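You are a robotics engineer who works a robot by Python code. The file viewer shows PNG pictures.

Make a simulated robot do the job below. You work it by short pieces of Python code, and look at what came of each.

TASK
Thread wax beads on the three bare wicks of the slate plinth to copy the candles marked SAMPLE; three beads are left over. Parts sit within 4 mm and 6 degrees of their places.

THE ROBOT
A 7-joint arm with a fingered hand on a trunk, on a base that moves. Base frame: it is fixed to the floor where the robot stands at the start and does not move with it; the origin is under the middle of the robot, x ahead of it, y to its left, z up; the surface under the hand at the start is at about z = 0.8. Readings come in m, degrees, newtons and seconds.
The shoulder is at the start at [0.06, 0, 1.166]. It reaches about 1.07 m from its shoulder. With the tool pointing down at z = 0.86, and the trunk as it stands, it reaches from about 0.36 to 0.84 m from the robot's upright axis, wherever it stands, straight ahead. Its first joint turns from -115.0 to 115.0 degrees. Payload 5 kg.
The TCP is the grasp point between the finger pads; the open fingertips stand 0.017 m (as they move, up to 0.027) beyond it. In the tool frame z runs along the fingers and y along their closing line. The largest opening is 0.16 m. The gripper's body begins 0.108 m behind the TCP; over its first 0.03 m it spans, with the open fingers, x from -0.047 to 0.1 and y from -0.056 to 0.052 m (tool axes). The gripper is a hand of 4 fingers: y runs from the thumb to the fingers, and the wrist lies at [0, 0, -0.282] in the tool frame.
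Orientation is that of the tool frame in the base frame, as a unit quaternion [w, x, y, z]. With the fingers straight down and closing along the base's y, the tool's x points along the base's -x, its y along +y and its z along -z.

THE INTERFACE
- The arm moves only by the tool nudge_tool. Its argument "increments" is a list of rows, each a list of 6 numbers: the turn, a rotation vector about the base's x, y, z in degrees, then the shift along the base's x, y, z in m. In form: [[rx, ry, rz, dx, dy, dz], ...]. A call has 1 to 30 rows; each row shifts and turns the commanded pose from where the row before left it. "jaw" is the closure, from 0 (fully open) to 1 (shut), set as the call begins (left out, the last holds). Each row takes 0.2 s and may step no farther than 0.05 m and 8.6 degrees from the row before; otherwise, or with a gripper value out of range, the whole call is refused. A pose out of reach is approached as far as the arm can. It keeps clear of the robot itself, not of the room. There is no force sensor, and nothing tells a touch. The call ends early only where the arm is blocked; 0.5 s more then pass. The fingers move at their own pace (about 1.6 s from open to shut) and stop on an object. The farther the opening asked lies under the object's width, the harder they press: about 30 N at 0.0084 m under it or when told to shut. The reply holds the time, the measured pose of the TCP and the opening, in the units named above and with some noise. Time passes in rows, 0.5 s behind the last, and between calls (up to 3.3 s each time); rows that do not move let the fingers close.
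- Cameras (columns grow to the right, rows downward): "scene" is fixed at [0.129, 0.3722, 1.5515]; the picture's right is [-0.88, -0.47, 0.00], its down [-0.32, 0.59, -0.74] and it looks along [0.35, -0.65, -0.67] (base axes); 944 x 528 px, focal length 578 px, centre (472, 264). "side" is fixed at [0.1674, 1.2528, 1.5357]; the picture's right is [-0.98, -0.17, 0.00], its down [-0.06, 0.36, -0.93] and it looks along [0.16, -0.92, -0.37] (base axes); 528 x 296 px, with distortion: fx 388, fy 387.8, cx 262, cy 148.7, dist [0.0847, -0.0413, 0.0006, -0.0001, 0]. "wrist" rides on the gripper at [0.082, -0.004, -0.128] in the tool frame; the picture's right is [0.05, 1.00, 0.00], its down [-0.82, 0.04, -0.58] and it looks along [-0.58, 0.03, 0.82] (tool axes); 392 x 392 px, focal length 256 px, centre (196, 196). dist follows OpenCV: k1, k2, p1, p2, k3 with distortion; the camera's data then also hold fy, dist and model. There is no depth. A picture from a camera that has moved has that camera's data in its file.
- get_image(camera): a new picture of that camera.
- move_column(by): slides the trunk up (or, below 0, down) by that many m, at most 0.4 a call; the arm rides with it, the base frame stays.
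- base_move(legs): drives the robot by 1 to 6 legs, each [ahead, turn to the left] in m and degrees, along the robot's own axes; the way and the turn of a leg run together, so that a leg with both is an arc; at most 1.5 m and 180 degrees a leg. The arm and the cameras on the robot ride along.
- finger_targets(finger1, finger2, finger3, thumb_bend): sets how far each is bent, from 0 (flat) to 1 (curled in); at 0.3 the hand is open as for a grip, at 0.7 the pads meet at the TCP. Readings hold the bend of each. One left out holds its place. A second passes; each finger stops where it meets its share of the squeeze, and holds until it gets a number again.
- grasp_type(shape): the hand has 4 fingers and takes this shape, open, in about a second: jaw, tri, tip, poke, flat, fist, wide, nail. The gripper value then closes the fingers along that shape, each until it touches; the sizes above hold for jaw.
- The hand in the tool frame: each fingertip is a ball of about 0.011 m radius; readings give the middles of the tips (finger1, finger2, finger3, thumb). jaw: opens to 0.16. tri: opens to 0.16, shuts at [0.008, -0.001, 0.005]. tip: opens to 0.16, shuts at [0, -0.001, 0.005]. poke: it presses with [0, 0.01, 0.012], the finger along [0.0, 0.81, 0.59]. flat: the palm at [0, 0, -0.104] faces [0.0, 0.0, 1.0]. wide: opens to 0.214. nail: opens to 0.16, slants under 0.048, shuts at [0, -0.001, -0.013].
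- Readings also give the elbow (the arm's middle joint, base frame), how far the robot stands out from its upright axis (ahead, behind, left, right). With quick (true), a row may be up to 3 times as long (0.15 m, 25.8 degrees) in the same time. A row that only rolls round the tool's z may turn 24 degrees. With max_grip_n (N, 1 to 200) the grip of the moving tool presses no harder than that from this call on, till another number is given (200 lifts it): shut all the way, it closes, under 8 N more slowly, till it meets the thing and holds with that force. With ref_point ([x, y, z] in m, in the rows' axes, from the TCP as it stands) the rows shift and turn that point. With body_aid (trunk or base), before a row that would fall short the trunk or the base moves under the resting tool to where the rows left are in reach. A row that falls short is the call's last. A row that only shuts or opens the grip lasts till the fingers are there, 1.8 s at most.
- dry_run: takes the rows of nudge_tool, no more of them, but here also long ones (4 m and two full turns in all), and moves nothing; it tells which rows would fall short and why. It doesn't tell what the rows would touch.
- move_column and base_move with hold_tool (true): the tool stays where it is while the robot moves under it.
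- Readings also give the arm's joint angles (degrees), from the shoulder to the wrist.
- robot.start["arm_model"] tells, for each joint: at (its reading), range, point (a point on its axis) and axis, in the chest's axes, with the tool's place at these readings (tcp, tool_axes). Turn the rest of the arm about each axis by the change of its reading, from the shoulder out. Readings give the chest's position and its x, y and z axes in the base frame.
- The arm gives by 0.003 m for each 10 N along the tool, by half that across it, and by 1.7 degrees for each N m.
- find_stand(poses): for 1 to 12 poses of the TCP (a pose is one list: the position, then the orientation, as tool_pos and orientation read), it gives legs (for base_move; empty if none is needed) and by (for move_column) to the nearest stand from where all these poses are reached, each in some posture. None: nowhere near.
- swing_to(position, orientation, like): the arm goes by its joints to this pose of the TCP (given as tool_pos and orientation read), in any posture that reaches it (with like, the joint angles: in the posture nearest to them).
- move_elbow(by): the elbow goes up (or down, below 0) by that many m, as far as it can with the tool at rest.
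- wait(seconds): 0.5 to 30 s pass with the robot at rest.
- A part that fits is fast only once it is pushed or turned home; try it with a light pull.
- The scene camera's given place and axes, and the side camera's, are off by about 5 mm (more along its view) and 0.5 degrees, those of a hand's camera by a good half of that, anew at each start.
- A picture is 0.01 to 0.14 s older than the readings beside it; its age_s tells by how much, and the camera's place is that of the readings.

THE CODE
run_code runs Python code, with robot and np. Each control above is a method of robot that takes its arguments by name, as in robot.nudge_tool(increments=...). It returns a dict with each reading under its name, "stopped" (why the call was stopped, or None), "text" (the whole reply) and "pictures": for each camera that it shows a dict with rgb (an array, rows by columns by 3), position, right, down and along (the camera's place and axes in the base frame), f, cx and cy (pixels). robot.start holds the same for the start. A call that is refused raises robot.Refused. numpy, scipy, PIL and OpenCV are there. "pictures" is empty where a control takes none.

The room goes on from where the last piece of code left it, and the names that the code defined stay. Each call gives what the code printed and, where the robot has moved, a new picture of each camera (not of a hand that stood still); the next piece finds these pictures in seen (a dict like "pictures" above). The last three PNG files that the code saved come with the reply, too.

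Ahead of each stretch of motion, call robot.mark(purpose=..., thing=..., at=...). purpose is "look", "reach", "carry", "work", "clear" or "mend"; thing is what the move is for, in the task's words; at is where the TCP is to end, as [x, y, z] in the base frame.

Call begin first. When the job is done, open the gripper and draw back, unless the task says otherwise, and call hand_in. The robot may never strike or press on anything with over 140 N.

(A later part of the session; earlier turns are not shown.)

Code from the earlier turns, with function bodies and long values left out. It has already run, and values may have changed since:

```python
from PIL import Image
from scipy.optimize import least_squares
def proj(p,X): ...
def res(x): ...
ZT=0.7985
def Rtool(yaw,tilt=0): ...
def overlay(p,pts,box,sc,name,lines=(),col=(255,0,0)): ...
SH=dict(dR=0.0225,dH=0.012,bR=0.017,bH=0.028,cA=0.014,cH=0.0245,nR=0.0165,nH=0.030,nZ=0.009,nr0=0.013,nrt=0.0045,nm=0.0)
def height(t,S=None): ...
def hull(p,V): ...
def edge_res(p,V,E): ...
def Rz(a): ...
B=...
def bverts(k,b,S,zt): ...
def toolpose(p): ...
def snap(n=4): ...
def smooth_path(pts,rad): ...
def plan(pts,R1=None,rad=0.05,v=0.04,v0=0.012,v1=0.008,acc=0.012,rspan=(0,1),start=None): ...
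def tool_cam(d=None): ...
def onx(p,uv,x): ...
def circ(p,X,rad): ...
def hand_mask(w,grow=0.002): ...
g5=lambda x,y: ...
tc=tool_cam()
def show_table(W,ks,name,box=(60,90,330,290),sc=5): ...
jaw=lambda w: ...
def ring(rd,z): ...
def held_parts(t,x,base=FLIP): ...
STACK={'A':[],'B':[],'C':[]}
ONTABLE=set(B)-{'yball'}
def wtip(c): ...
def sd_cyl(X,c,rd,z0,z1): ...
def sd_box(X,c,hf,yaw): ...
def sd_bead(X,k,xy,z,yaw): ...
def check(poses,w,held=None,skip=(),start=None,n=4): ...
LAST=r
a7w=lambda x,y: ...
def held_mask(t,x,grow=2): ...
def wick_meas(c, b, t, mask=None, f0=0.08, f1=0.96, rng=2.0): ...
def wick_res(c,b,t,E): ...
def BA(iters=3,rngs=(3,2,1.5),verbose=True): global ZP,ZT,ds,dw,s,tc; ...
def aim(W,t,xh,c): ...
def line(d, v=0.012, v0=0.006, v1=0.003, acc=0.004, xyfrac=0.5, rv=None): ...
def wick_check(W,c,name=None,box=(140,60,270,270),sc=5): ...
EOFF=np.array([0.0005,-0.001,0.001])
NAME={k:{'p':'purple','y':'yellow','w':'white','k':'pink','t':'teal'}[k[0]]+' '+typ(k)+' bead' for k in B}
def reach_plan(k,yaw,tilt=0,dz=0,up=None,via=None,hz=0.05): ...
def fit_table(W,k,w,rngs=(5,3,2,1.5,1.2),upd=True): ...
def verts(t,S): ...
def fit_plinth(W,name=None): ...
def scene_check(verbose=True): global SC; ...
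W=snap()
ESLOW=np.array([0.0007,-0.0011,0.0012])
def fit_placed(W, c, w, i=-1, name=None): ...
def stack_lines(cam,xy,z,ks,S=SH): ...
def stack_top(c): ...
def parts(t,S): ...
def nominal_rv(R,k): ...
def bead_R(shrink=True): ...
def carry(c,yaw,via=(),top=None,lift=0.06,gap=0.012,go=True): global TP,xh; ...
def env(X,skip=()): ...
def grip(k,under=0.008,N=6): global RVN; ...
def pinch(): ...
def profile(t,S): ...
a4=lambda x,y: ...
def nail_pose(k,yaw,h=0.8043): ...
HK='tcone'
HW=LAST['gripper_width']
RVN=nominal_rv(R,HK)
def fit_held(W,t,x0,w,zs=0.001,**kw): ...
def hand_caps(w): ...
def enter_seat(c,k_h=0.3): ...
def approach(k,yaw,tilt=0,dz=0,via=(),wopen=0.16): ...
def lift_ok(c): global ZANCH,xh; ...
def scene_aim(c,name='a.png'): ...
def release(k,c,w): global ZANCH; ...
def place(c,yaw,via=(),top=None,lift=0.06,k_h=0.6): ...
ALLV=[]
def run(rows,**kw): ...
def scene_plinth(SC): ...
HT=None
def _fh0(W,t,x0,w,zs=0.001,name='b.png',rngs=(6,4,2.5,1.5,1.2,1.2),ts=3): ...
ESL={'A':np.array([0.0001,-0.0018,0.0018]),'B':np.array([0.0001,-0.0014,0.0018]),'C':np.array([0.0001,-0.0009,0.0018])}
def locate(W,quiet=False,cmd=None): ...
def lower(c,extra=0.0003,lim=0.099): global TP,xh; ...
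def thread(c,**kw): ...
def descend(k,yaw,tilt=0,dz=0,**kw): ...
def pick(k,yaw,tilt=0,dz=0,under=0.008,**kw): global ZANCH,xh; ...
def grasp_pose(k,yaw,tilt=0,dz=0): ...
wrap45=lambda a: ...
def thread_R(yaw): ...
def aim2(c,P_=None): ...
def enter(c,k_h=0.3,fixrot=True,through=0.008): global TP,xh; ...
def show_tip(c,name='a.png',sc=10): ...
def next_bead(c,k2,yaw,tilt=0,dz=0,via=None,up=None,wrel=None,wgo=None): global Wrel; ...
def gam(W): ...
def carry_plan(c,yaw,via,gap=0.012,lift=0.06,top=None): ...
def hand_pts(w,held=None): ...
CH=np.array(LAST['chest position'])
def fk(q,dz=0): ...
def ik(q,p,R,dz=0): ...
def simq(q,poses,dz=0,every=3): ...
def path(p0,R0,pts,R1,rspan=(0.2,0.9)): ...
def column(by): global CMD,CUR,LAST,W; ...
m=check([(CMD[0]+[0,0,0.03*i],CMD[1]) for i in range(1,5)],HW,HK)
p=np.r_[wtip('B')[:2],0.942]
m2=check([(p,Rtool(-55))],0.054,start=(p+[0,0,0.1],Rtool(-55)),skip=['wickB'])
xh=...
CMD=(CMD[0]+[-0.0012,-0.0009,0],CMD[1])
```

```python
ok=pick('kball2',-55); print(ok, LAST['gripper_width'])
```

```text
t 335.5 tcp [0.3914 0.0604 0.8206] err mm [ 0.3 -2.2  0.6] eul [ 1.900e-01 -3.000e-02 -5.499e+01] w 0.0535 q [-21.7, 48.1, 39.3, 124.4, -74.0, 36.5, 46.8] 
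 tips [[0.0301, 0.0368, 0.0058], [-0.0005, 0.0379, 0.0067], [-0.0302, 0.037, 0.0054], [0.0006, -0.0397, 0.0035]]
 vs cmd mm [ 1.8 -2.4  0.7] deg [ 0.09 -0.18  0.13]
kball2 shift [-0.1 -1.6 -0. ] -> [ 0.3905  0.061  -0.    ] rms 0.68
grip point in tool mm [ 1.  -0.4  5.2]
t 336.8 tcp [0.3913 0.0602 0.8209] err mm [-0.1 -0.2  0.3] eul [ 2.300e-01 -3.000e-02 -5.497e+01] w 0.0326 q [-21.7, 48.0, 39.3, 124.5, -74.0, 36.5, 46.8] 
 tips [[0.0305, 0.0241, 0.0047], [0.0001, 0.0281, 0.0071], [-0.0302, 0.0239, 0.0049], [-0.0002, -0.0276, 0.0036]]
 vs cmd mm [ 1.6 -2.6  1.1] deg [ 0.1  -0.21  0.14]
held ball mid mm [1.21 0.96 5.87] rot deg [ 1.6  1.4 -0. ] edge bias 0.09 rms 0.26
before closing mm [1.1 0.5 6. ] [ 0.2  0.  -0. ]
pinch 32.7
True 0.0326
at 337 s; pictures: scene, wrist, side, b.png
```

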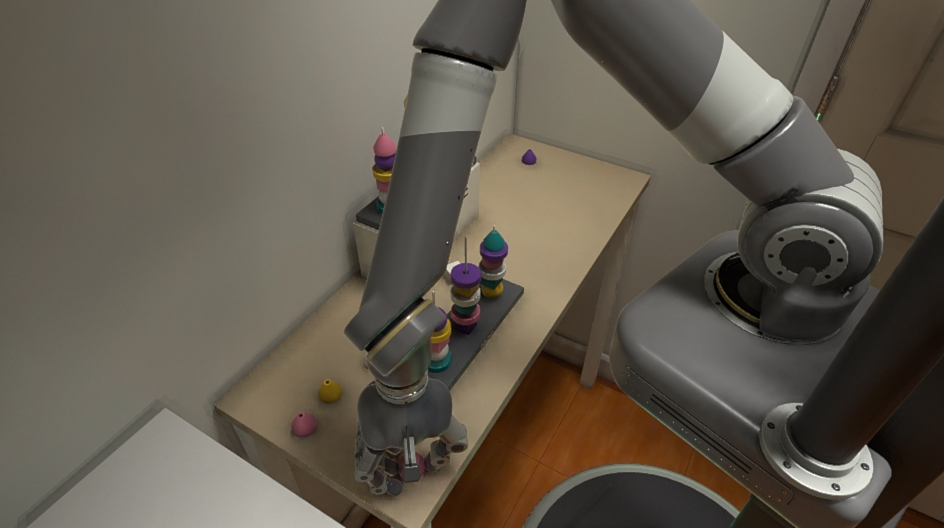

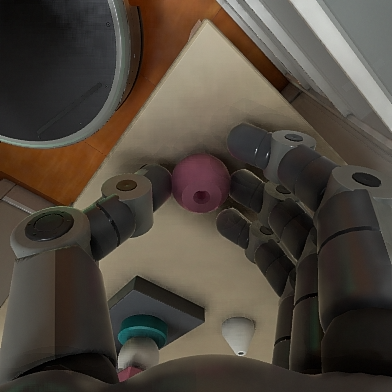

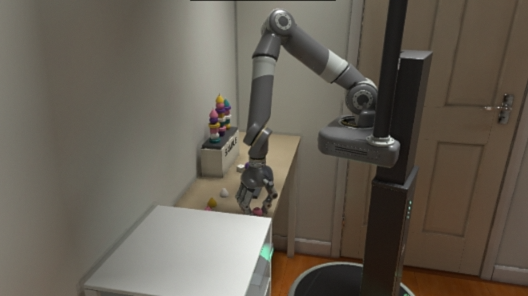

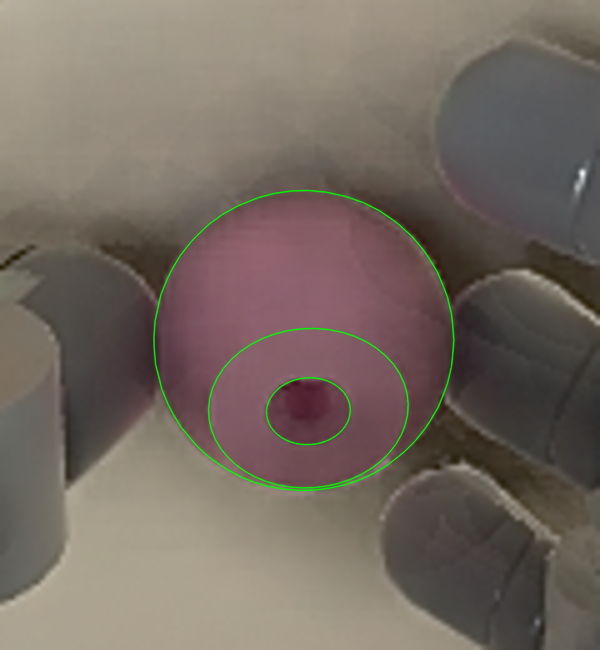

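```python
RSPAN=(0.15,0.88)
hov,rows,poses=carry_plan('B',-50,[[0.42,-0.02,1.055]],lift=0.06,top=1.088)
DZ=LAST['chest position'][2]-CH[2]; qe=simq(np.array(LAST['joint angles']),poses,DZ,every=6)
p=np.r_[wtip('B')[:2],0.96]; m2=check([(p,Rtool(-50))],0.047,start=(p+[0,0,0.1],Rtool(-50)),skip=['wickB'])
if qe[1]>10 and m2>0.005: print(place('B',-50,via=[[0.42,-0.02,1.055]],lift=0.06,top=1.088,k_h=0.3))
```

```text
0 [0.39  0.063 0.825] [-21.  48.  40. 124. -73.  37.  46.] err 0.0
   6 [0.408 0.013 0.985] [  4.  30.  63. 127. -53.  53.  14.] err 0.0
   12 [ 0.444 -0.166  1.082] [ 53.  21.  86. 126. -43.  64. -29.] err 0.0
   16 [ 0.449 -0.197  1.044] [ 49.  24.  78. 127. -47.  59. -27.] err 0.0
clear mm: [('B:pdisc2', 9, 1), ('wickA', 19, 1), ('B:ycube', 22, 1), ('A:pball', 30, 1)] of 1 rows
clear mm: [('wickB', 7, 17), ('wickA', 69, 17), ('B:pdisc2', 84, 17), ('wickC', 85, 17)] of 17 rows
t 340.8 tcp [ 0.4492 -0.1985  1.0448] err mm [-1.5  0.7 -0.5] eul [  0.74  -0.78 -50.12] w 0.0312 q [50.5, 24.3, 79.7, 127.7, -47.8, 59.7, -26.9] 
 tips [[0.0307, 0.0242, 0.0061], [0.0001, 0.0281, 0.0071], [-0.0302, 0.0239, 0.0049], [-0.0002, -0.0276, 0.0036]]
 vs cmd mm [ 0.2 -1.9  0.5] deg [-0.16 -0.14 -0.12]
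held ball mid mm [1.08 0.98 5.92] rot deg [ 1.2  0.8 -0. ] edge bias 0.04 rms 0.22
locate: fix mm [0.2 0.3 1. ] true-cmd [ 0.3 -1.6  1.5] res {'plinth': 0.2, 'wcone': 0.7, 'ycone': 0.6} {'B': (6, -0.01)}
AIM bottom-tip mm [-0.1  0.6 12. ] mid [-0.3  0.6] lean [-0.8  0.2] yaw-row 
moved in hand mm [-0.1  0.   0.1] deg [-0.4 -0.7  0. ]
AIM bottom-tip mm [-0.1  0.6 12. ] mid [-0.3  0.6] lean [-0.8  0.2] yaw-row 
AIM bottom-tip mm [-0.1  0.6 12. ] mid [-0.3  0.6] lean [-0.8  0.2] yaw-row 
corr mm [ 0.1 -0.4] rot [ 0.  0. -0.]
 vs cmd mm [ 0.4 -0.8  1.6] deg [-0.15 -0.22 -0.12]
held ball mid mm [1.17 0.96 5.85] rot deg [ 1.   0.7 -0. ] edge bias 0.06 rms 0.25
locate: fix mm [ 0.7 -0.7 -0.5] true-cmd [ 1.1 -1.5  1.1] res {'plinth': 0.2, 'wcone': 0.7} {}
AIM bottom-tip mm [  0.7   0.3 -37.5] mid [0.5 0.4] lean [-1.   0.2] yaw-row 
moved in hand px [-0.  -0.1] deg [-0.2 -0.1  0. ]
AIM bottom-tip mm [  0.7   0.3 -37.5] mid [0.5 0.4] lean [-1.   0.2] yaw-row 
down mm -35.1 left to slide 0.0
 vs cmd mm [ 0.4 -1.9  0.1] deg [-0.13 -0.07 -0.05]
held ball mid mm [1.14 1.02 5.87] rot deg [ 0.9  0.8 -0. ] edge bias 0.05 rms 0.24
locate: fix mm [-0.3  0.   0.2] true-cmd [ 0.1 -1.9  0.2] res {'plinth': 0.2, 'wcone': 0.6, 'wcube': 0.2} {'A': (3, -0.08), 'B': (9, 0.01)}
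AIM bottom-tip mm [ -0.6  -0.3 -73.5] mid [-0.8 -0.3] lean [-0.8  0.2] yaw-row 
gap to stack mm -0.6 moved in hand px [0.1 0. ] deg [-0.1  0.1  0. ]
True
at 344 s; pictures: scene, wrist, side, a.png, b.png
```

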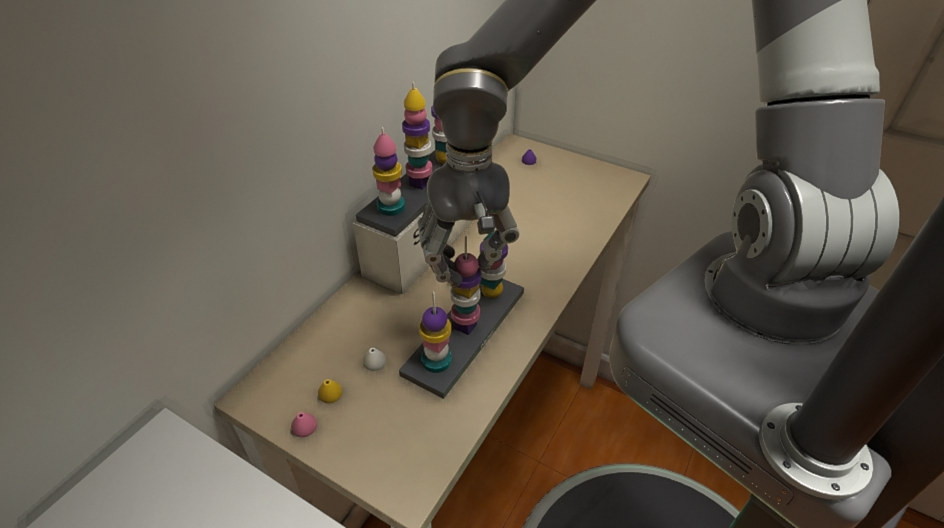

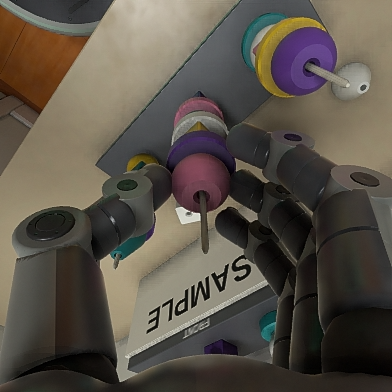

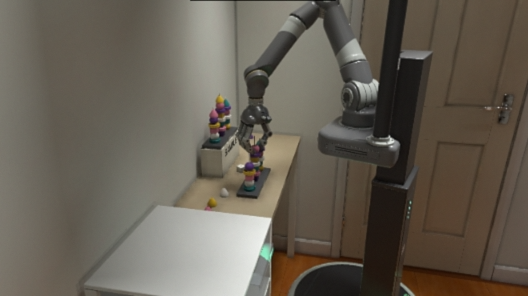

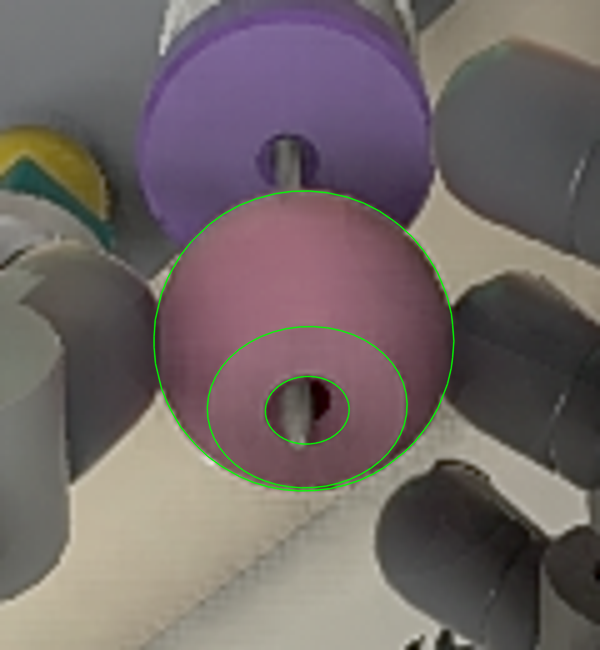

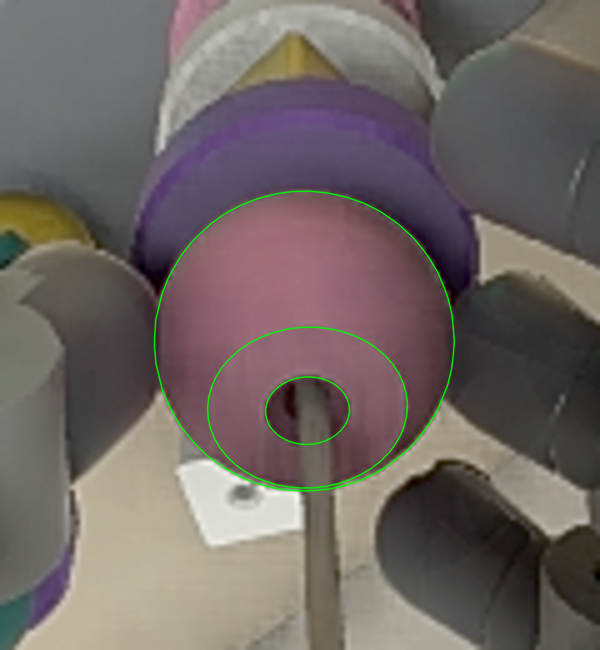

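```python
def ray_(c,u):
    d=c['along']+(u[0]-c['cx'])/c['f']*np.array(c['right'])+(u[1]-c['cy'])/c['f']*np.array(c['down']); return np.array(c['position']),d/np.linalg.norm(d)
sc_,sd_=seen['scene'],seen['side']
f=lambda X: np.r_[proj(sc_,X)-[165,408],proj(sd_,X)-[158,207]]
s=least_squares(f,[0.7,0.2,0.8]); print('cabinet corner',s.x.round(3),s.fun.round(1)); zc=s.x[2]
for u in[(165,408),(345,527)]:
    o,d=ray_(sc_,u); print((o+d*(zc-o[2])/d[2]).round(3))
for u in[(217,408),(410,527)]:
    o,d=ray_(sc_,u); print('table edge',(o+d*(ZT-o[2])/d[2]).round(3))
print(B['kcone'],B['ycone'],B['wcone'])
print([ (i,v['state']['SHAPE'],v['state']['HT'],v['read']['tool_pos'],v['read']['gripper_width'],v['read']['fingertips']) for i,v in enumerate(ALLV) if v['state']['SHAPE']=='nail'])
```

```text
cabinet corner [0.718 0.172 0.866] [ 0.1  0.1 -0.3 -0.3]
[0.718 0.172 0.866]
[0.399 0.185 0.866]
table edge [0.705 0.116 0.8  ]
table edge [0.351 0.128 0.8  ]
[5.69252144e-01 7.78881802e-02 1.45390570e-05] [5.72725212e-01 1.44536387e-02 3.09233765e-06] [ 5.48735803e-01 -7.00880750e-02 -8.92995148e-07]
[]
at 344 s; pictures: none, as the robot has not moved
```

```python
_env1=env
def env(X,skip=()):
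    D=_env1(X,skip); D['cabinet']=sd_box(X,np.array([0.565,0.476,0.433]),[0.17,0.30,0.433],-2.2); return D
SHAPE='nail'; STACK['B'].append('kball2')
for w in(0.05,0.08,0.12,0.16): print('open at B',w,end=' '); check([CMD],w,skip=['B:kball2'])
for yaw in(-90,-120,-130,-140):
    g,R=nail_pose('kcone',yaw); print('kcone',yaw,end=' '); check([(g,R)],0.045,start=(g+[0,0,0.1],R),skip=['kcone'])
ONTABLE.discard('kcone')
for yaw in(-20,-35,-50):
    g,R=nail_pose('ycone',yaw); print('ycone',yaw,end=' '); check([(g,R)],0.045,start=(g+[0,0,0.1],R),skip=['ycone'])
for yaw in(-45,-60,-75,-90):
    R=Rtool(yaw); g=np.r_[wtip('A')[:2],stack_top('A')+0.004]; print('A',yaw,end=' '); check([(g,R)],0.045,start=(g+[0,0,0.1],R),skip=['wickA'])
STACK['A'].append('kcone')
for yaw in(-35,-50):
    R=Rtool(yaw); g=np.r_[wtip('B')[:2],stack_top('B')+0.004]; print('B',yaw,end=' '); check([(g,R)],0.045,start=(g+[0,0,0.1],R),skip=['wickB'])
STACK['A'].pop(); ONTABLE.add('kcone')
g,Rg=nail_pose('kcone',-132); hv=g+[0,0,0.045]-EOFF
rows,poses=plan([np.r_[CMD[0][:2],1.06],[0.52,-0.05,1.04],hv+[0,0,0.06],hv],Rg,rad=[0.035,0.08,0.05],v=0.042,v0=0.01,v1=0.006,acc=0.011,start=CMD,rspan=(0.12,0.88))
check(poses[:4],0.16,skip=['B:kball2']); check(poses[:7],0.10,skip=['B:kball2']); check(poses,0.045,skip=['B:kball2'])
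simq(np.array(LAST['joint angles']),poses+[(g,Rg)],DZ,every=5)
SHAPE='jaw'; STACK['B'].pop()
```

```text
open at B 0.05 clear mm: [('wickB', 20, 1), ('B:pdisc2', 21, 1), ('wickA', 33, 1), ('B:ycube', 35, 1)] of 1 rows
open at B 0.08 clear mm: [('B:pdisc2', 28, 1), ('wickA', 33, 1), ('wickB', 35, 1), ('A:pball', 40, 1)] of 1 rows
open at B 0.12 clear mm: [('wickA', 33, 1), ('A:pball', 40, 1), ('B:pdisc2', 43, 1), ('C:tcone', 45, 1)] of 1 rows
open at B 0.16 clear mm: [('wickA', 33, 1), ('A:pball', 40, 1), ('wickB', 51, 1), ('C:tcone', 51, 1)] of 1 rows
kcone -90 clear mm: [('wall', 7, 1), ('ycone', 40, 1), ('cabinet', 51, 1), ('wcone', 116, 1)] of 1 rows
kcone -120 clear mm: [('wall', 10, 1), ('ycone', 23, 1), ('cabinet', 42, 1), ('wcone', 84, 1)] of 1 rows
kcone -130 clear mm: [('ycone', 17, 1), ('wall', 17, 1), ('cabinet', 31, 1), ('wcone', 67, 1)] of 1 rows
kcone -140 clear mm: [('ycone', 8, 1), ('cabinet', 22, 1), ('wall', 29, 1), ('wcone', 50, 1)] of 1 rows
ycone -20 clear mm: [('wcone', 0, 1), ('cabinet', 20, 1), ('plinth', 44, 1), ('wall', 60, 1)] of 1 rows
ycone -35 clear mm: [('wcone', 6, 1), ('cabinet', 27, 1), ('wall', 34, 1), ('plinth', 36, 1)] of 1 rows
ycone -50 clear mm: [('wall', 14, 1), ('wcone', 18, 1), ('plinth', 35, 1), ('cabinet', 43, 1)] of 1 rows
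A -45 clear mm: [('A:pball', 13, 1), ('B:kball2', 23, 1), ('B:pdisc2', 24, 1), ('B:ycube', 34, 1)] of 1 rows
A -60 clear mm: [('A:pball', 13, 1), ('A:ydisc', 34, 1), ('B:pdisc2', 38, 1), ('B:kball2', 39, 1)] of 1 rows
A -75 clear mm: [('A:pball', 13, 1), ('A:ydisc', 34, 1), ('wickB', 48, 1), ('B:pdisc2', 48, 1)] of 1 rows
A -90 clear mm: [('A:pball', 13, 1), ('A:ydisc', 34, 1), ('A:kcube', 49, 1), ('wickB', 51, 1)] of 1 rows
B -35 clear mm: [('B:kball2', 14, 1), ('A:kcone', 14, 1), ('wickA', 17, 1), ('B:pdisc2', 35, 1)] of 1 rows
B -50 clear mm: [('B:kball2', 14, 1), ('A:kcone', 33, 1), ('B:pdisc2', 35, 1), ('wickA', 39, 1)] of 1 rows
clear mm: [('wickA', 34, 1), ('A:pball', 41, 1), ('C:tcone', 52, 1), ('wickB', 52, 1)] of 4 rows
clear mm: [('wickA', 34, 1), ('B:pdisc2', 36, 1), ('A:pball', 41, 1), ('C:tcone', 44, 1)] of 7 rows
clear mm: [('wickB', 17, 1), ('wall', 20, 20), ('kcone', 22, 21), ('B:pdisc2', 22, 1)] of 21 rows
   0 [ 0.449 -0.197  0.967] [ 37.  32.  64. 130. -58.  50. -14.] err 0.0
   5 [ 0.466 -0.162  1.055] [ 40.  24.  75. 124. -47.  62. -14.] err 0.0
   10 [ 0.522 -0.042  1.021] [  6.  33.  55. 111. -51.  63.  35.] err 0.0
   15 [0.561 0.054 0.93 ] [-15.  46.  41.  99. -54.  59.  76.] err 0.0
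   20 [0.569 0.077 0.848] [-21.  56.  36.  94. -57.  53.  86.] err 0.0
   21 [0.57  0.076 0.804] [-23.  60.  34.  93. -59.  49.  88.] err 0.0
at 344 s; pictures: none, as the robot has not moved
```

```python
robot.mark(purpose='clear',thing='%s on its wick'%NAME['kball2'],at=[float(v) for v in CMD[0]])
r=robot.grasp_type(shape='nail'); LAST=r; SHAPE='nail'; STACK['B'].append('kball2'); HT=None; ZANCH=None
W=snap(); CUR=toolpose(W); print(r['stopped'],r['gripper_width'],r['fingertips'],((CUR[0]-CMD[0])*1e3).round(1))
e=fit_placed(W,'B',0.16,name='a.png')
g,Rg=nail_pose('kcone',-130); hv=g+[0,0,0.042]-EOFF
rows,poses=plan([np.r_[CMD[0][:2],1.06],[0.52,-0.05,1.04],hv+[0,0,0.06],hv],Rg,rad=[0.035,0.08,0.05],v=0.042,v0=0.01,v1=0.006,acc=0.011,start=CMD,rspan=(0.12,0.88))
m=min(check(poses[:4],0.16,skip=['B:kball2']),check(poses,0.045,skip=['B:kball2']))
if m>0.008 and abs(e[2])<0.006:
    robot.mark(purpose='reach',thing=NAME['kcone'],at=[float(v) for v in g])
    run(rows,jaw=jaw(0.045)); fit_table(W,'kcone',0.045); show_table(W,['kcone'],'b.png',box=(90,80,310,250),sc=4)
```

```text
None 0.1601 [[0.0296, 0.1158, -0.0086], [0.001, 0.0895, 0.007], [-0.0299, 0.1159, -0.0072], [-0.0005, -0.088, 0.0062]] [ 0.4 -2.  -0.1]
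placed kball2 off mm,deg [-0.6 -0.7  2.8  0. ] rms 0.63
clear mm: [('wickA', 34, 1), ('A:pball', 41, 1), ('C:tcone', 52, 1), ('wickB', 52, 1)] of 4 rows
clear mm: [('wickB', 17, 1), ('wall', 18, 19), ('kcone', 19, 20), ('B:pdisc2', 22, 1)] of 20 rows
t 349.7 tcp [0.5686 0.0744 0.846 ] err mm [-1.3 -0.3  0.8] eul [ 2.0000e-01 -7.0000e-02 -1.3017e+02] w 0.0461 q [-21.1, 55.4, 36.4, 94.8, -57.9, 52.5, 84.6] 
 tips [[0.0304, 0.1241, -0.014], [0.0005, 0.0314, -0.0119], [-0.0304, 0.1226, -0.0126], [-0.0005, -0.0345, -0.0137]]
 vs cmd mm [-0.9 -2.3  0.7] deg [-0.18 -0.1  -0.17]
kcone shift [-0.8  1.9 -0. ] -> [0.5685 0.0798 0.    ] rms 0.51
at 350 s; pictures: scene, wrist, side, a.png, b.png
```

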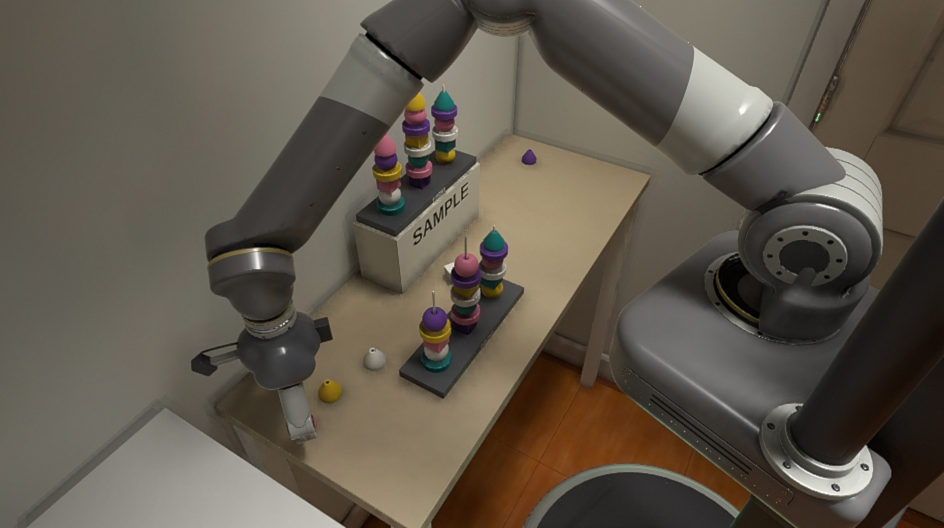

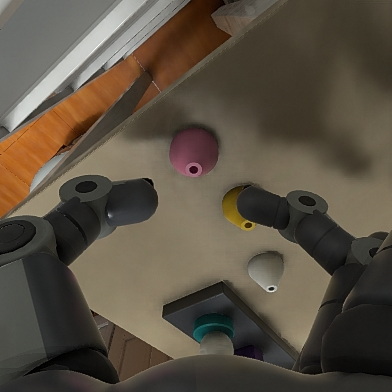

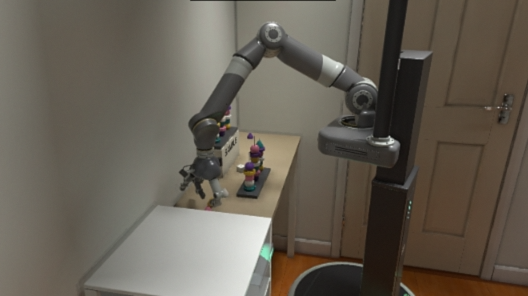

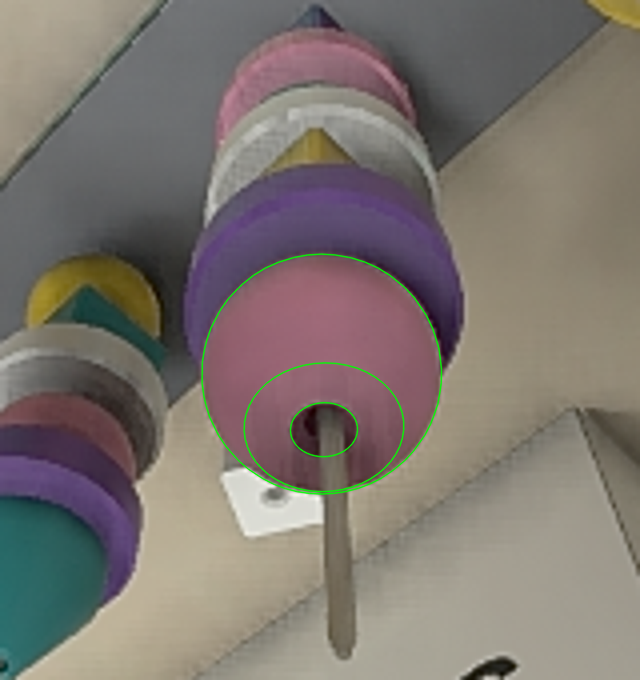

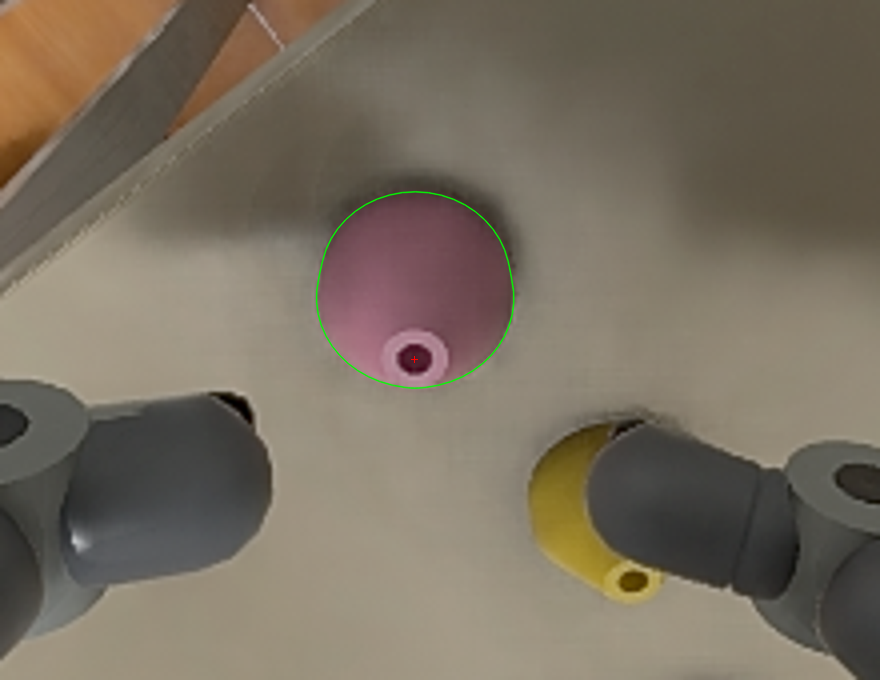

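```python
def nail_down(k,yaw,zc=0.8032):
    g,R=nail_pose(k,yaw); d=g-CUR[0]; d[:2]-=0.2*(ESLOW-(CUR[0]-CMD[0]))[:2]; d[2]=zc-CMD[0][2]
    m=check([(CMD[0]+d*[1,1,0.55],CMD[1]),(CMD[0]+d,CMD[1])],0.045,skip=[k]); print('d mm',(d*1e3).round(1))
    if m<0.005: print('NOT MOVING'); return False
    run(line(d,v=0.012,v0=0.005,v1=0.002,acc=0.003,xyfrac=0.4),settle=1); fit_table(W,k,0.045,rngs=(4,2.5,1.5,1.2))
    p,R=CUR; print('cone in tool mm',(R.T@(np.r_[B[k][:2],ZT]-p)*1e3).round(1),LAST['tool_pos']); show_table(W,[k],'b.png',box=(110,110,290,270),sc=5); return True
nail_down('kcone',-130)
```

```text
clear mm: [('wall', 18, 1), ('ycone', 19, 2), ('cabinet', 27, 2), ('wcone', 69, 2)] of 2 rows
d mm [  0.3   3.  -42.1]
t 351.4 tcp [0.5679 0.0786 0.805 ] err mm [-1.   1.3  1.1] eul [ 2.1000e-01 -8.0000e-02 -1.3019e+02] w 0.0461 q [-23.3, 59.7, 33.8, 92.9, -58.9, 49.0, 86.9] 
 tips [[0.0304, 0.1241, -0.014], [0.0005, 0.0314, -0.0119], [-0.0304, 0.1226, -0.0126], [-0.0005, -0.0345, -0.0137]]
 vs cmd mm [-2.  -1.1  1.8] deg [-0.19 -0.1  -0.19]
kcone shift [-2.   0.8  0. ] -> [0.5665 0.0806 0.    ] rms 0.61
cone in tool mm [ 0.6 -2.4  4.7] [0.5676, 0.0776, 0.8059]
at 351 s; pictures: scene, wrist, side, b.png
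```

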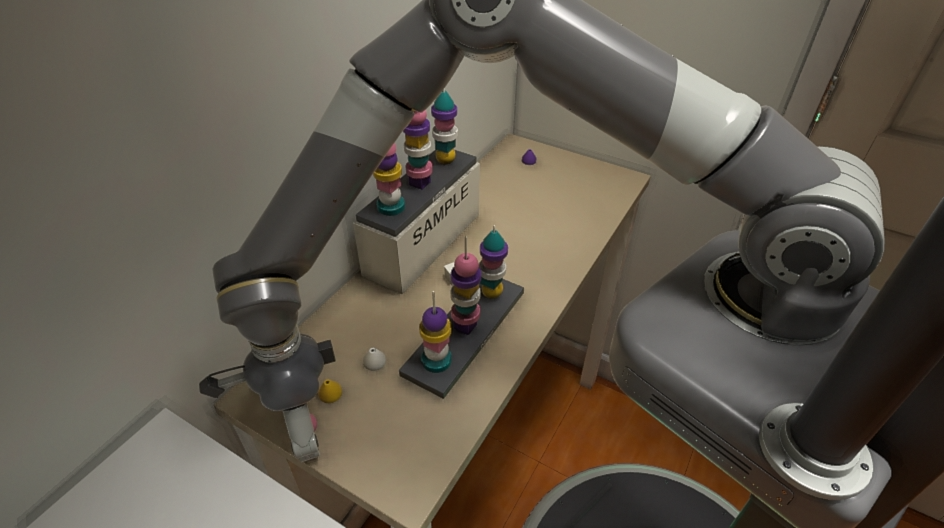

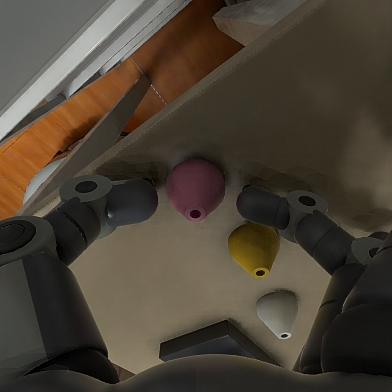

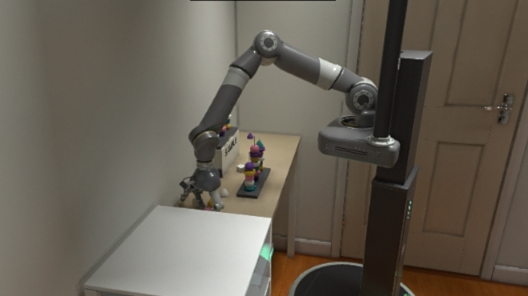

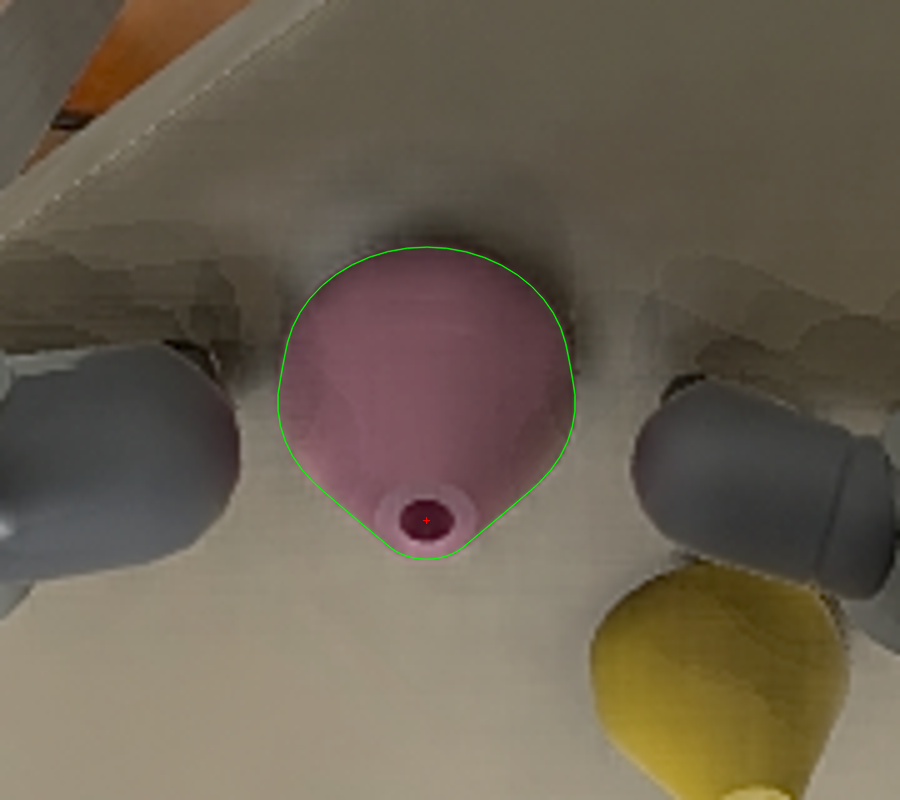

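```python
cands={k:v['read']['time'] for k,v in globals().items() if isinstance(v,dict) and 'rgb' in v and 'read' in v}; print(cands, [v['read']['time'] for v in ALLV[:5]])
p,R=CUR; ZANCH=None
mid=R.T@(np.r_[B['kcone'][:2],ZT+height('cone')/2]-p); print(height('cone'),mid, SH)
x=fit_held(W,'cone',np.r_[mid,nominal_rv(R,'kcone')],0.045,zs=0.005)
for k,t in cands.items():
    if 116<t<120: print(k,t); fit_held(globals()[k],'cone',np.r_[0.001,-0.002,-0.010,0,0,0],0.045 if t<117 else 0.027,zs=0.005); Image.open('b.png').save('a.png')
```

```text
{'c': 47.3, 'W': 351.4, 'W2': 30.0, 'Wg': 31.4, 'Wheld': 32.5, 'Wp': 53.9, 'Wrel': 330.3, 'WA': 165.2, 'Wb': 246.3, 'Wa': 247.5} [166.6, 171.6, 173.3, 174.2, 179.2]
0.0286 [ 0.00059715 -0.002327   -0.00958478] {'dR': np.float64(0.0238994508391513), 'dH': 0.0132, 'bR': np.float64(0.018606348231087366), 'bH': np.float64(0.029176061466713716), 'cA': np.float64(0.014874822293747826), 'cH': np.float64(0.026208613342683235), 'nR': 0.0177, 'nH': 0.0286, 'nZ': 0.008, 'nr0': 0.0176, 'nrt': 0.0054, 'nm': 0.0002, 'hR': np.float64(0.004851095741945078), 'nh': np.float64(0.0028658104810701914)}
held cone mid mm [ 0.83 -2.35 -9.83] rot deg [ 0.1  0.6 -0. ] edge bias 0.11 rms 0.22
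at 351 s; pictures: b.png
```

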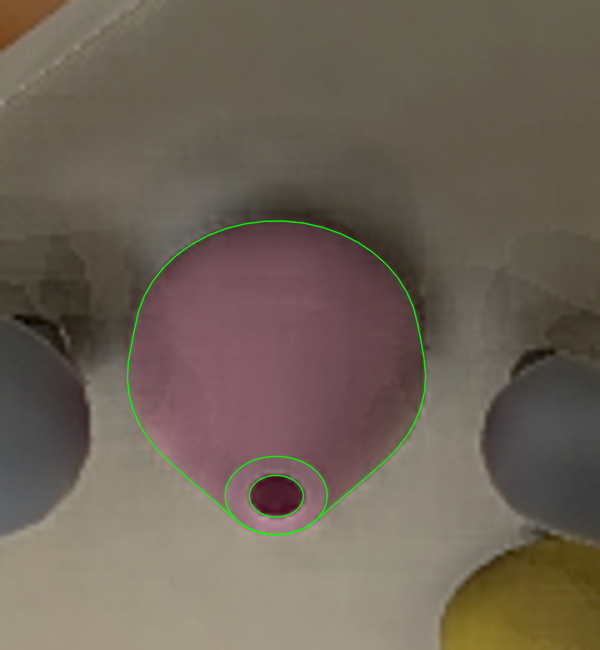

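```python
def nail_grip(k,down=0.001):
    global HT,HK,HW,RVN,xh,ZANCH
    run([[0,0,0,0,0,-down]],settle=4,jaw=jaw(0.016),max_grip_n=5)
    p,R=CUR; HT='cone'; HK=k; HW=LAST['gripper_width']; ONTABLE.discard(k); RVN=nominal_rv(R,k); ZANCH=None
    mid=R.T@(np.r_[B[k][:2],ZT+height('cone')/2]-p); mid[1]=-0.0017; xh=fit_held(W,HT,np.r_[mid,RVN],HW,zs=0.001); print('w',HW)
nail_grip('kcone')
```

```text
t 352.9 tcp [0.5706 0.0774 0.8046] err mm [ 2.7 -1.2  0.5] eul [ 5.800e-01  6.000e-02 -1.302e+02] w 0.0269 q [-23.6, 59.6, 33.5, 92.9, -59.2, 48.8, 87.3] 
 tips [[0.0305, 0.1083, -0.0017], [0.0, 0.023, -0.0112], [-0.0298, 0.1077, -0.0016], [0.0002, -0.0281, -0.0142]]
 vs cmd mm [ 0.8 -2.3  2.4] deg [-0.33 -0.48 -0.2 ]
held cone mid mm [  0.65  -1.79 -10.15] rot deg [0.6 1.1 0. ] edge bias 0.2 rms 0.24
w 0.0269
at 353 s; pictures: scene, wrist, side, b.png
```

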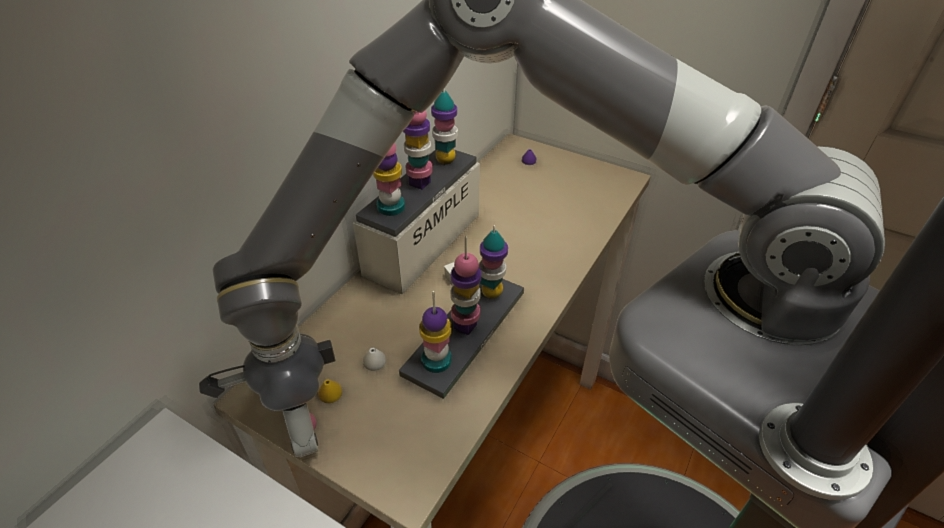

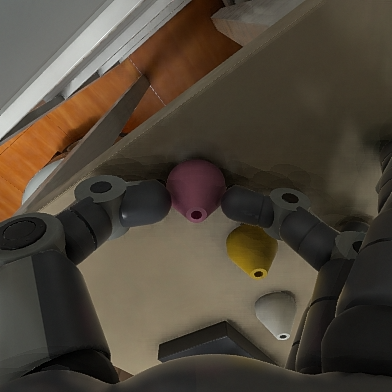

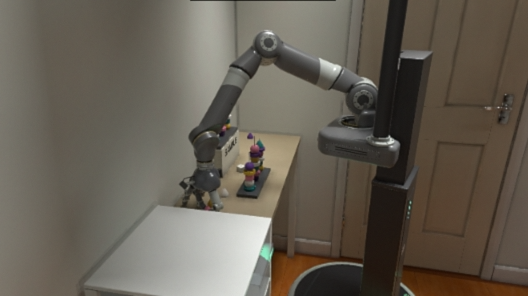

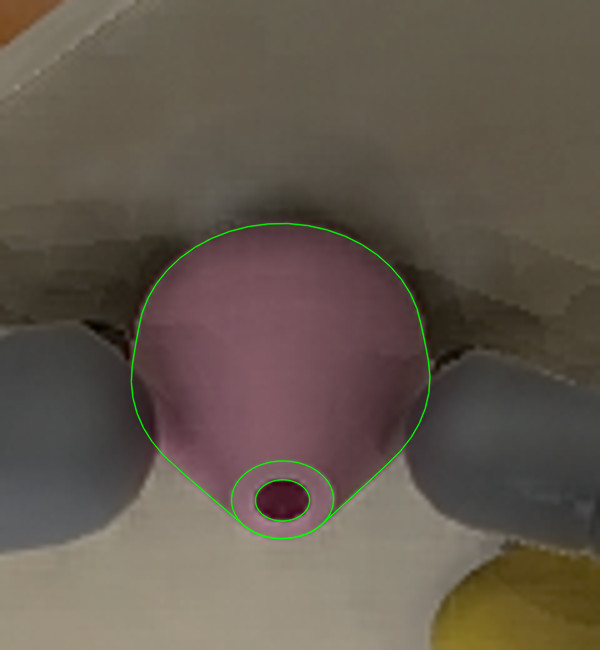

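```python
Wg=W; print(lift_ok('A'), LAST['gripper_width'], LAST['fingertips'], ZANCH)
box=(110,110,290,290); Image.fromarray(np.hstack([overlay(gam(Wg),[],box,4,None),overlay(gam(W),[],box,4,None)])).save('a.png')
```

```text
vs cmd mm [-1.  -1.8  0.7] deg [-0.13 -0.22 -0.21]
held cone mid mm [  1.05  -1.69 -10.17] rot deg [0.5 1.1 0. ] edge bias 0.11 rms 0.16
lift check: image shift px [ 0.2 -0.5] z -0.0
True 0.0263 [[0.0292, 0.1006, 0.0026], [0.0, 0.023, -0.0112], [-0.0298, 0.1106, -0.0031], [0.0002, -0.0281, -0.0142]] -0.009230560403553552
at 354 s; pictures: scene, wrist, side, b.png, a.png
```

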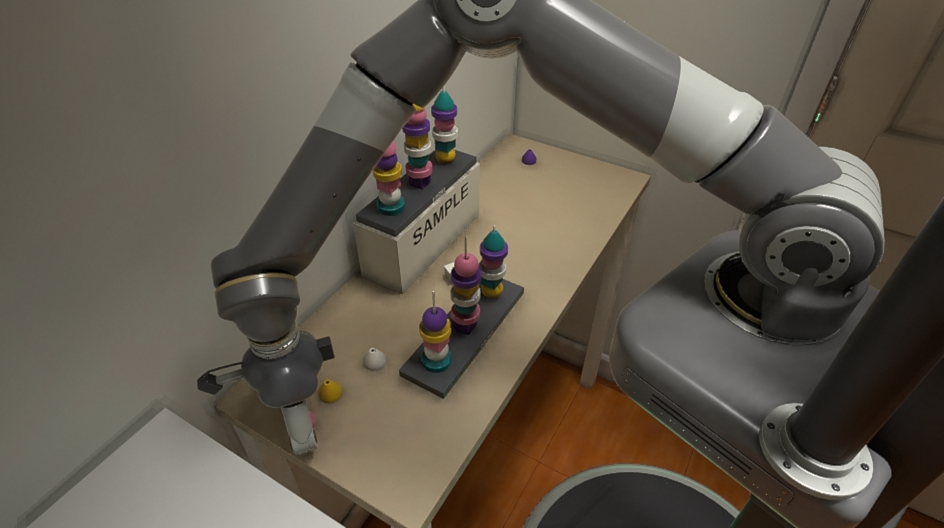

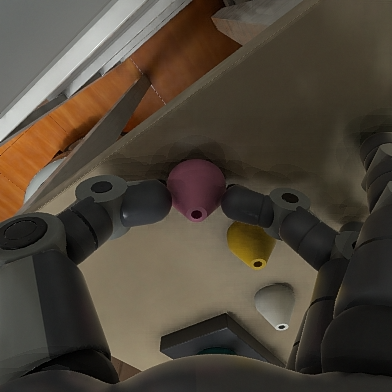

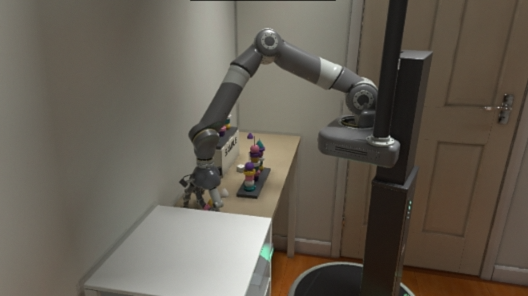

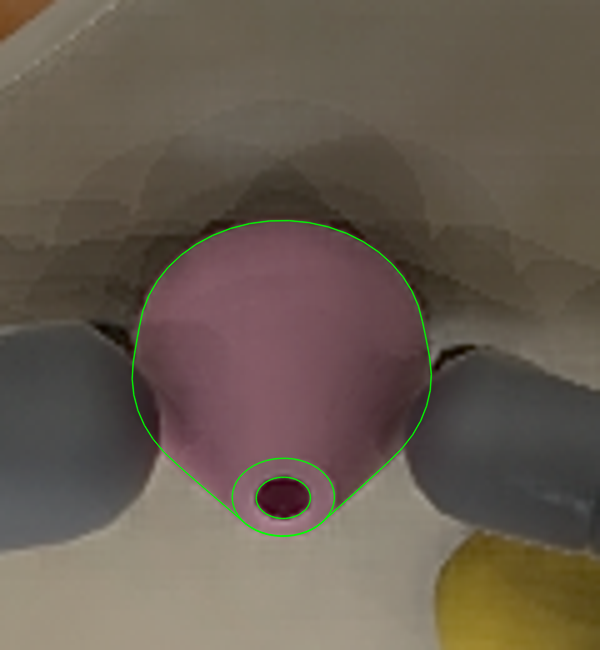

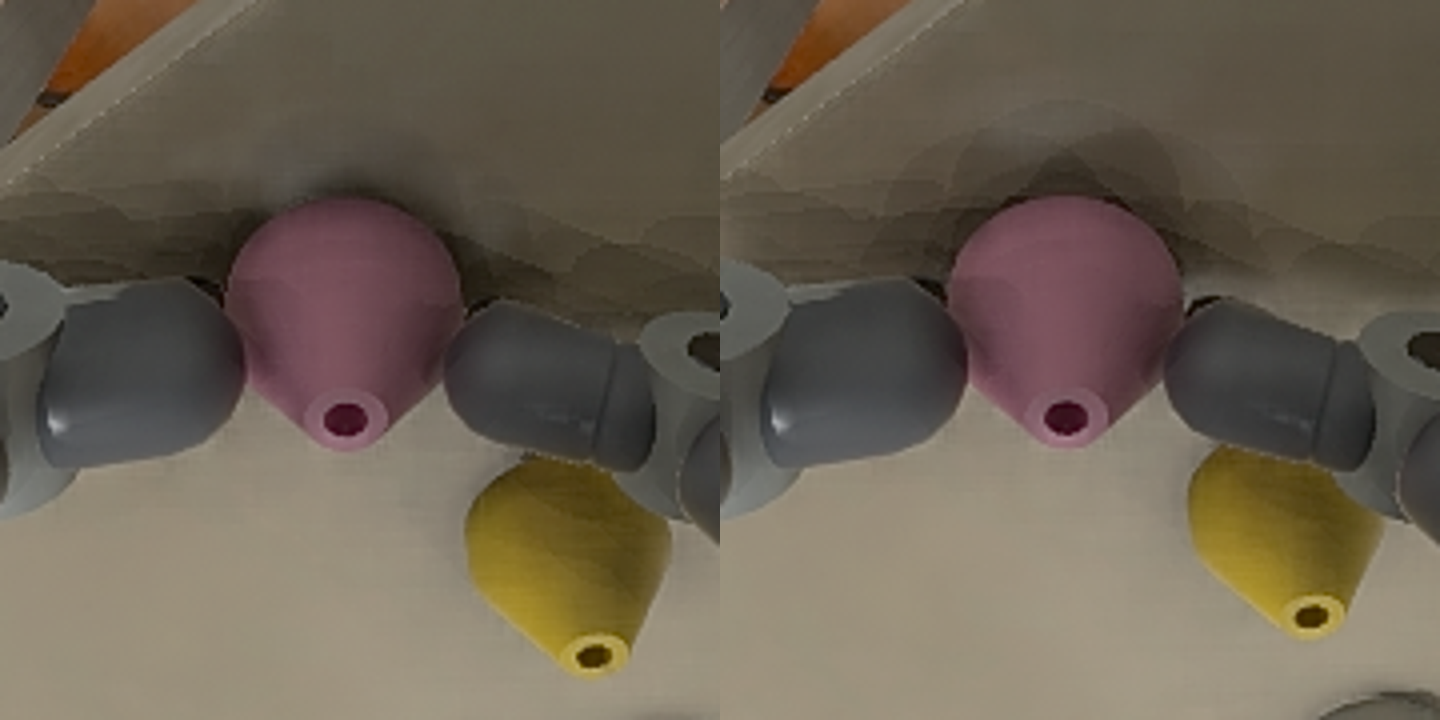

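```python
ZANCH=-0.0098; RSPAN=(0.25,0.9); ESL['A']=np.array([0.0003,-0.002,0.0012])
hov,rows,poses=carry_plan('A',-62,[[0.515,0.0,1.005]],lift=0.05,top=1.025); m=check(poses,HW,HK)
qe=simq(np.array(LAST['joint angles']),poses,DZ,every=8)
if m>0.008:
    if carry('A',-62,[[0.515,0.0,1.005]],lift=0.05,top=1.025): scene_aim('A')
```

```text
clear mm: [('wickA', 11, 22), ('wall', 18, 1), ('ycone', 20, 1), ('cabinet', 31, 1)] of 22 rows
   0 [0.57  0.08  0.814] [-23.  59.  34.  93. -58.  50.  85.] err 0.0
   8 [0.54  0.037 0.939] [-12.  43.  44. 104. -54.  57.  68.] err 0.0
   16 [ 0.47  -0.083  1.02 ] [ 22.  29.  66. 122. -51.  59.   5.] err 0.0
   21 [ 0.456 -0.108  0.986] [ 24.  30.  64. 127. -53.  53.   5.] err 0.0
clear mm: [('wickA', 11, 22), ('wall', 18, 1), ('ycone', 20, 1), ('cabinet', 31, 1)] of 22 rows
t 358.9 tcp [ 0.4549 -0.108   0.9881] err mm [0.3 1.8 1.1] eul [  0.65  -0.13 -62.21] w 0.0263 q [24.1, 29.5, 64.4, 127.3, -52.8, 52.7, 4.6] 
 tips [[0.0311, 0.0998, 0.0017], [0.0, 0.023, -0.0112], [-0.0298, 0.1106, -0.0031], [0.0002, -0.0281, -0.0142]]
 vs cmd mm [-0.7  0.   1.7] deg [-0.04 -0.11 -0.21]
held cone mid mm [ 0.91 -1.7  -9.98] rot deg [0.7 1.5 0. ] edge bias 0.13 rms 0.16
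locate: fix mm [ 1.4 -2.1 -0.3] true-cmd [ 0.7 -2.1  1.5] res {'plinth': 0.2, 'wcone': 0.5, 'pcone': 0.2, 'wcube': 0.5, 'ycone': 0.5} {'B': (3, 0.21)}
AIM bottom-tip mm [ 0.4 -0.2 12.1] mid [ 0.4 -0.2] lean [-0.1 -0.1] yaw-row 
moved in hand mm [-0.1 -0.   0.2] deg [ 0.2  0.3 -0. ]
at 359 s; pictures: scene, wrist, side, b.png, a.png
```

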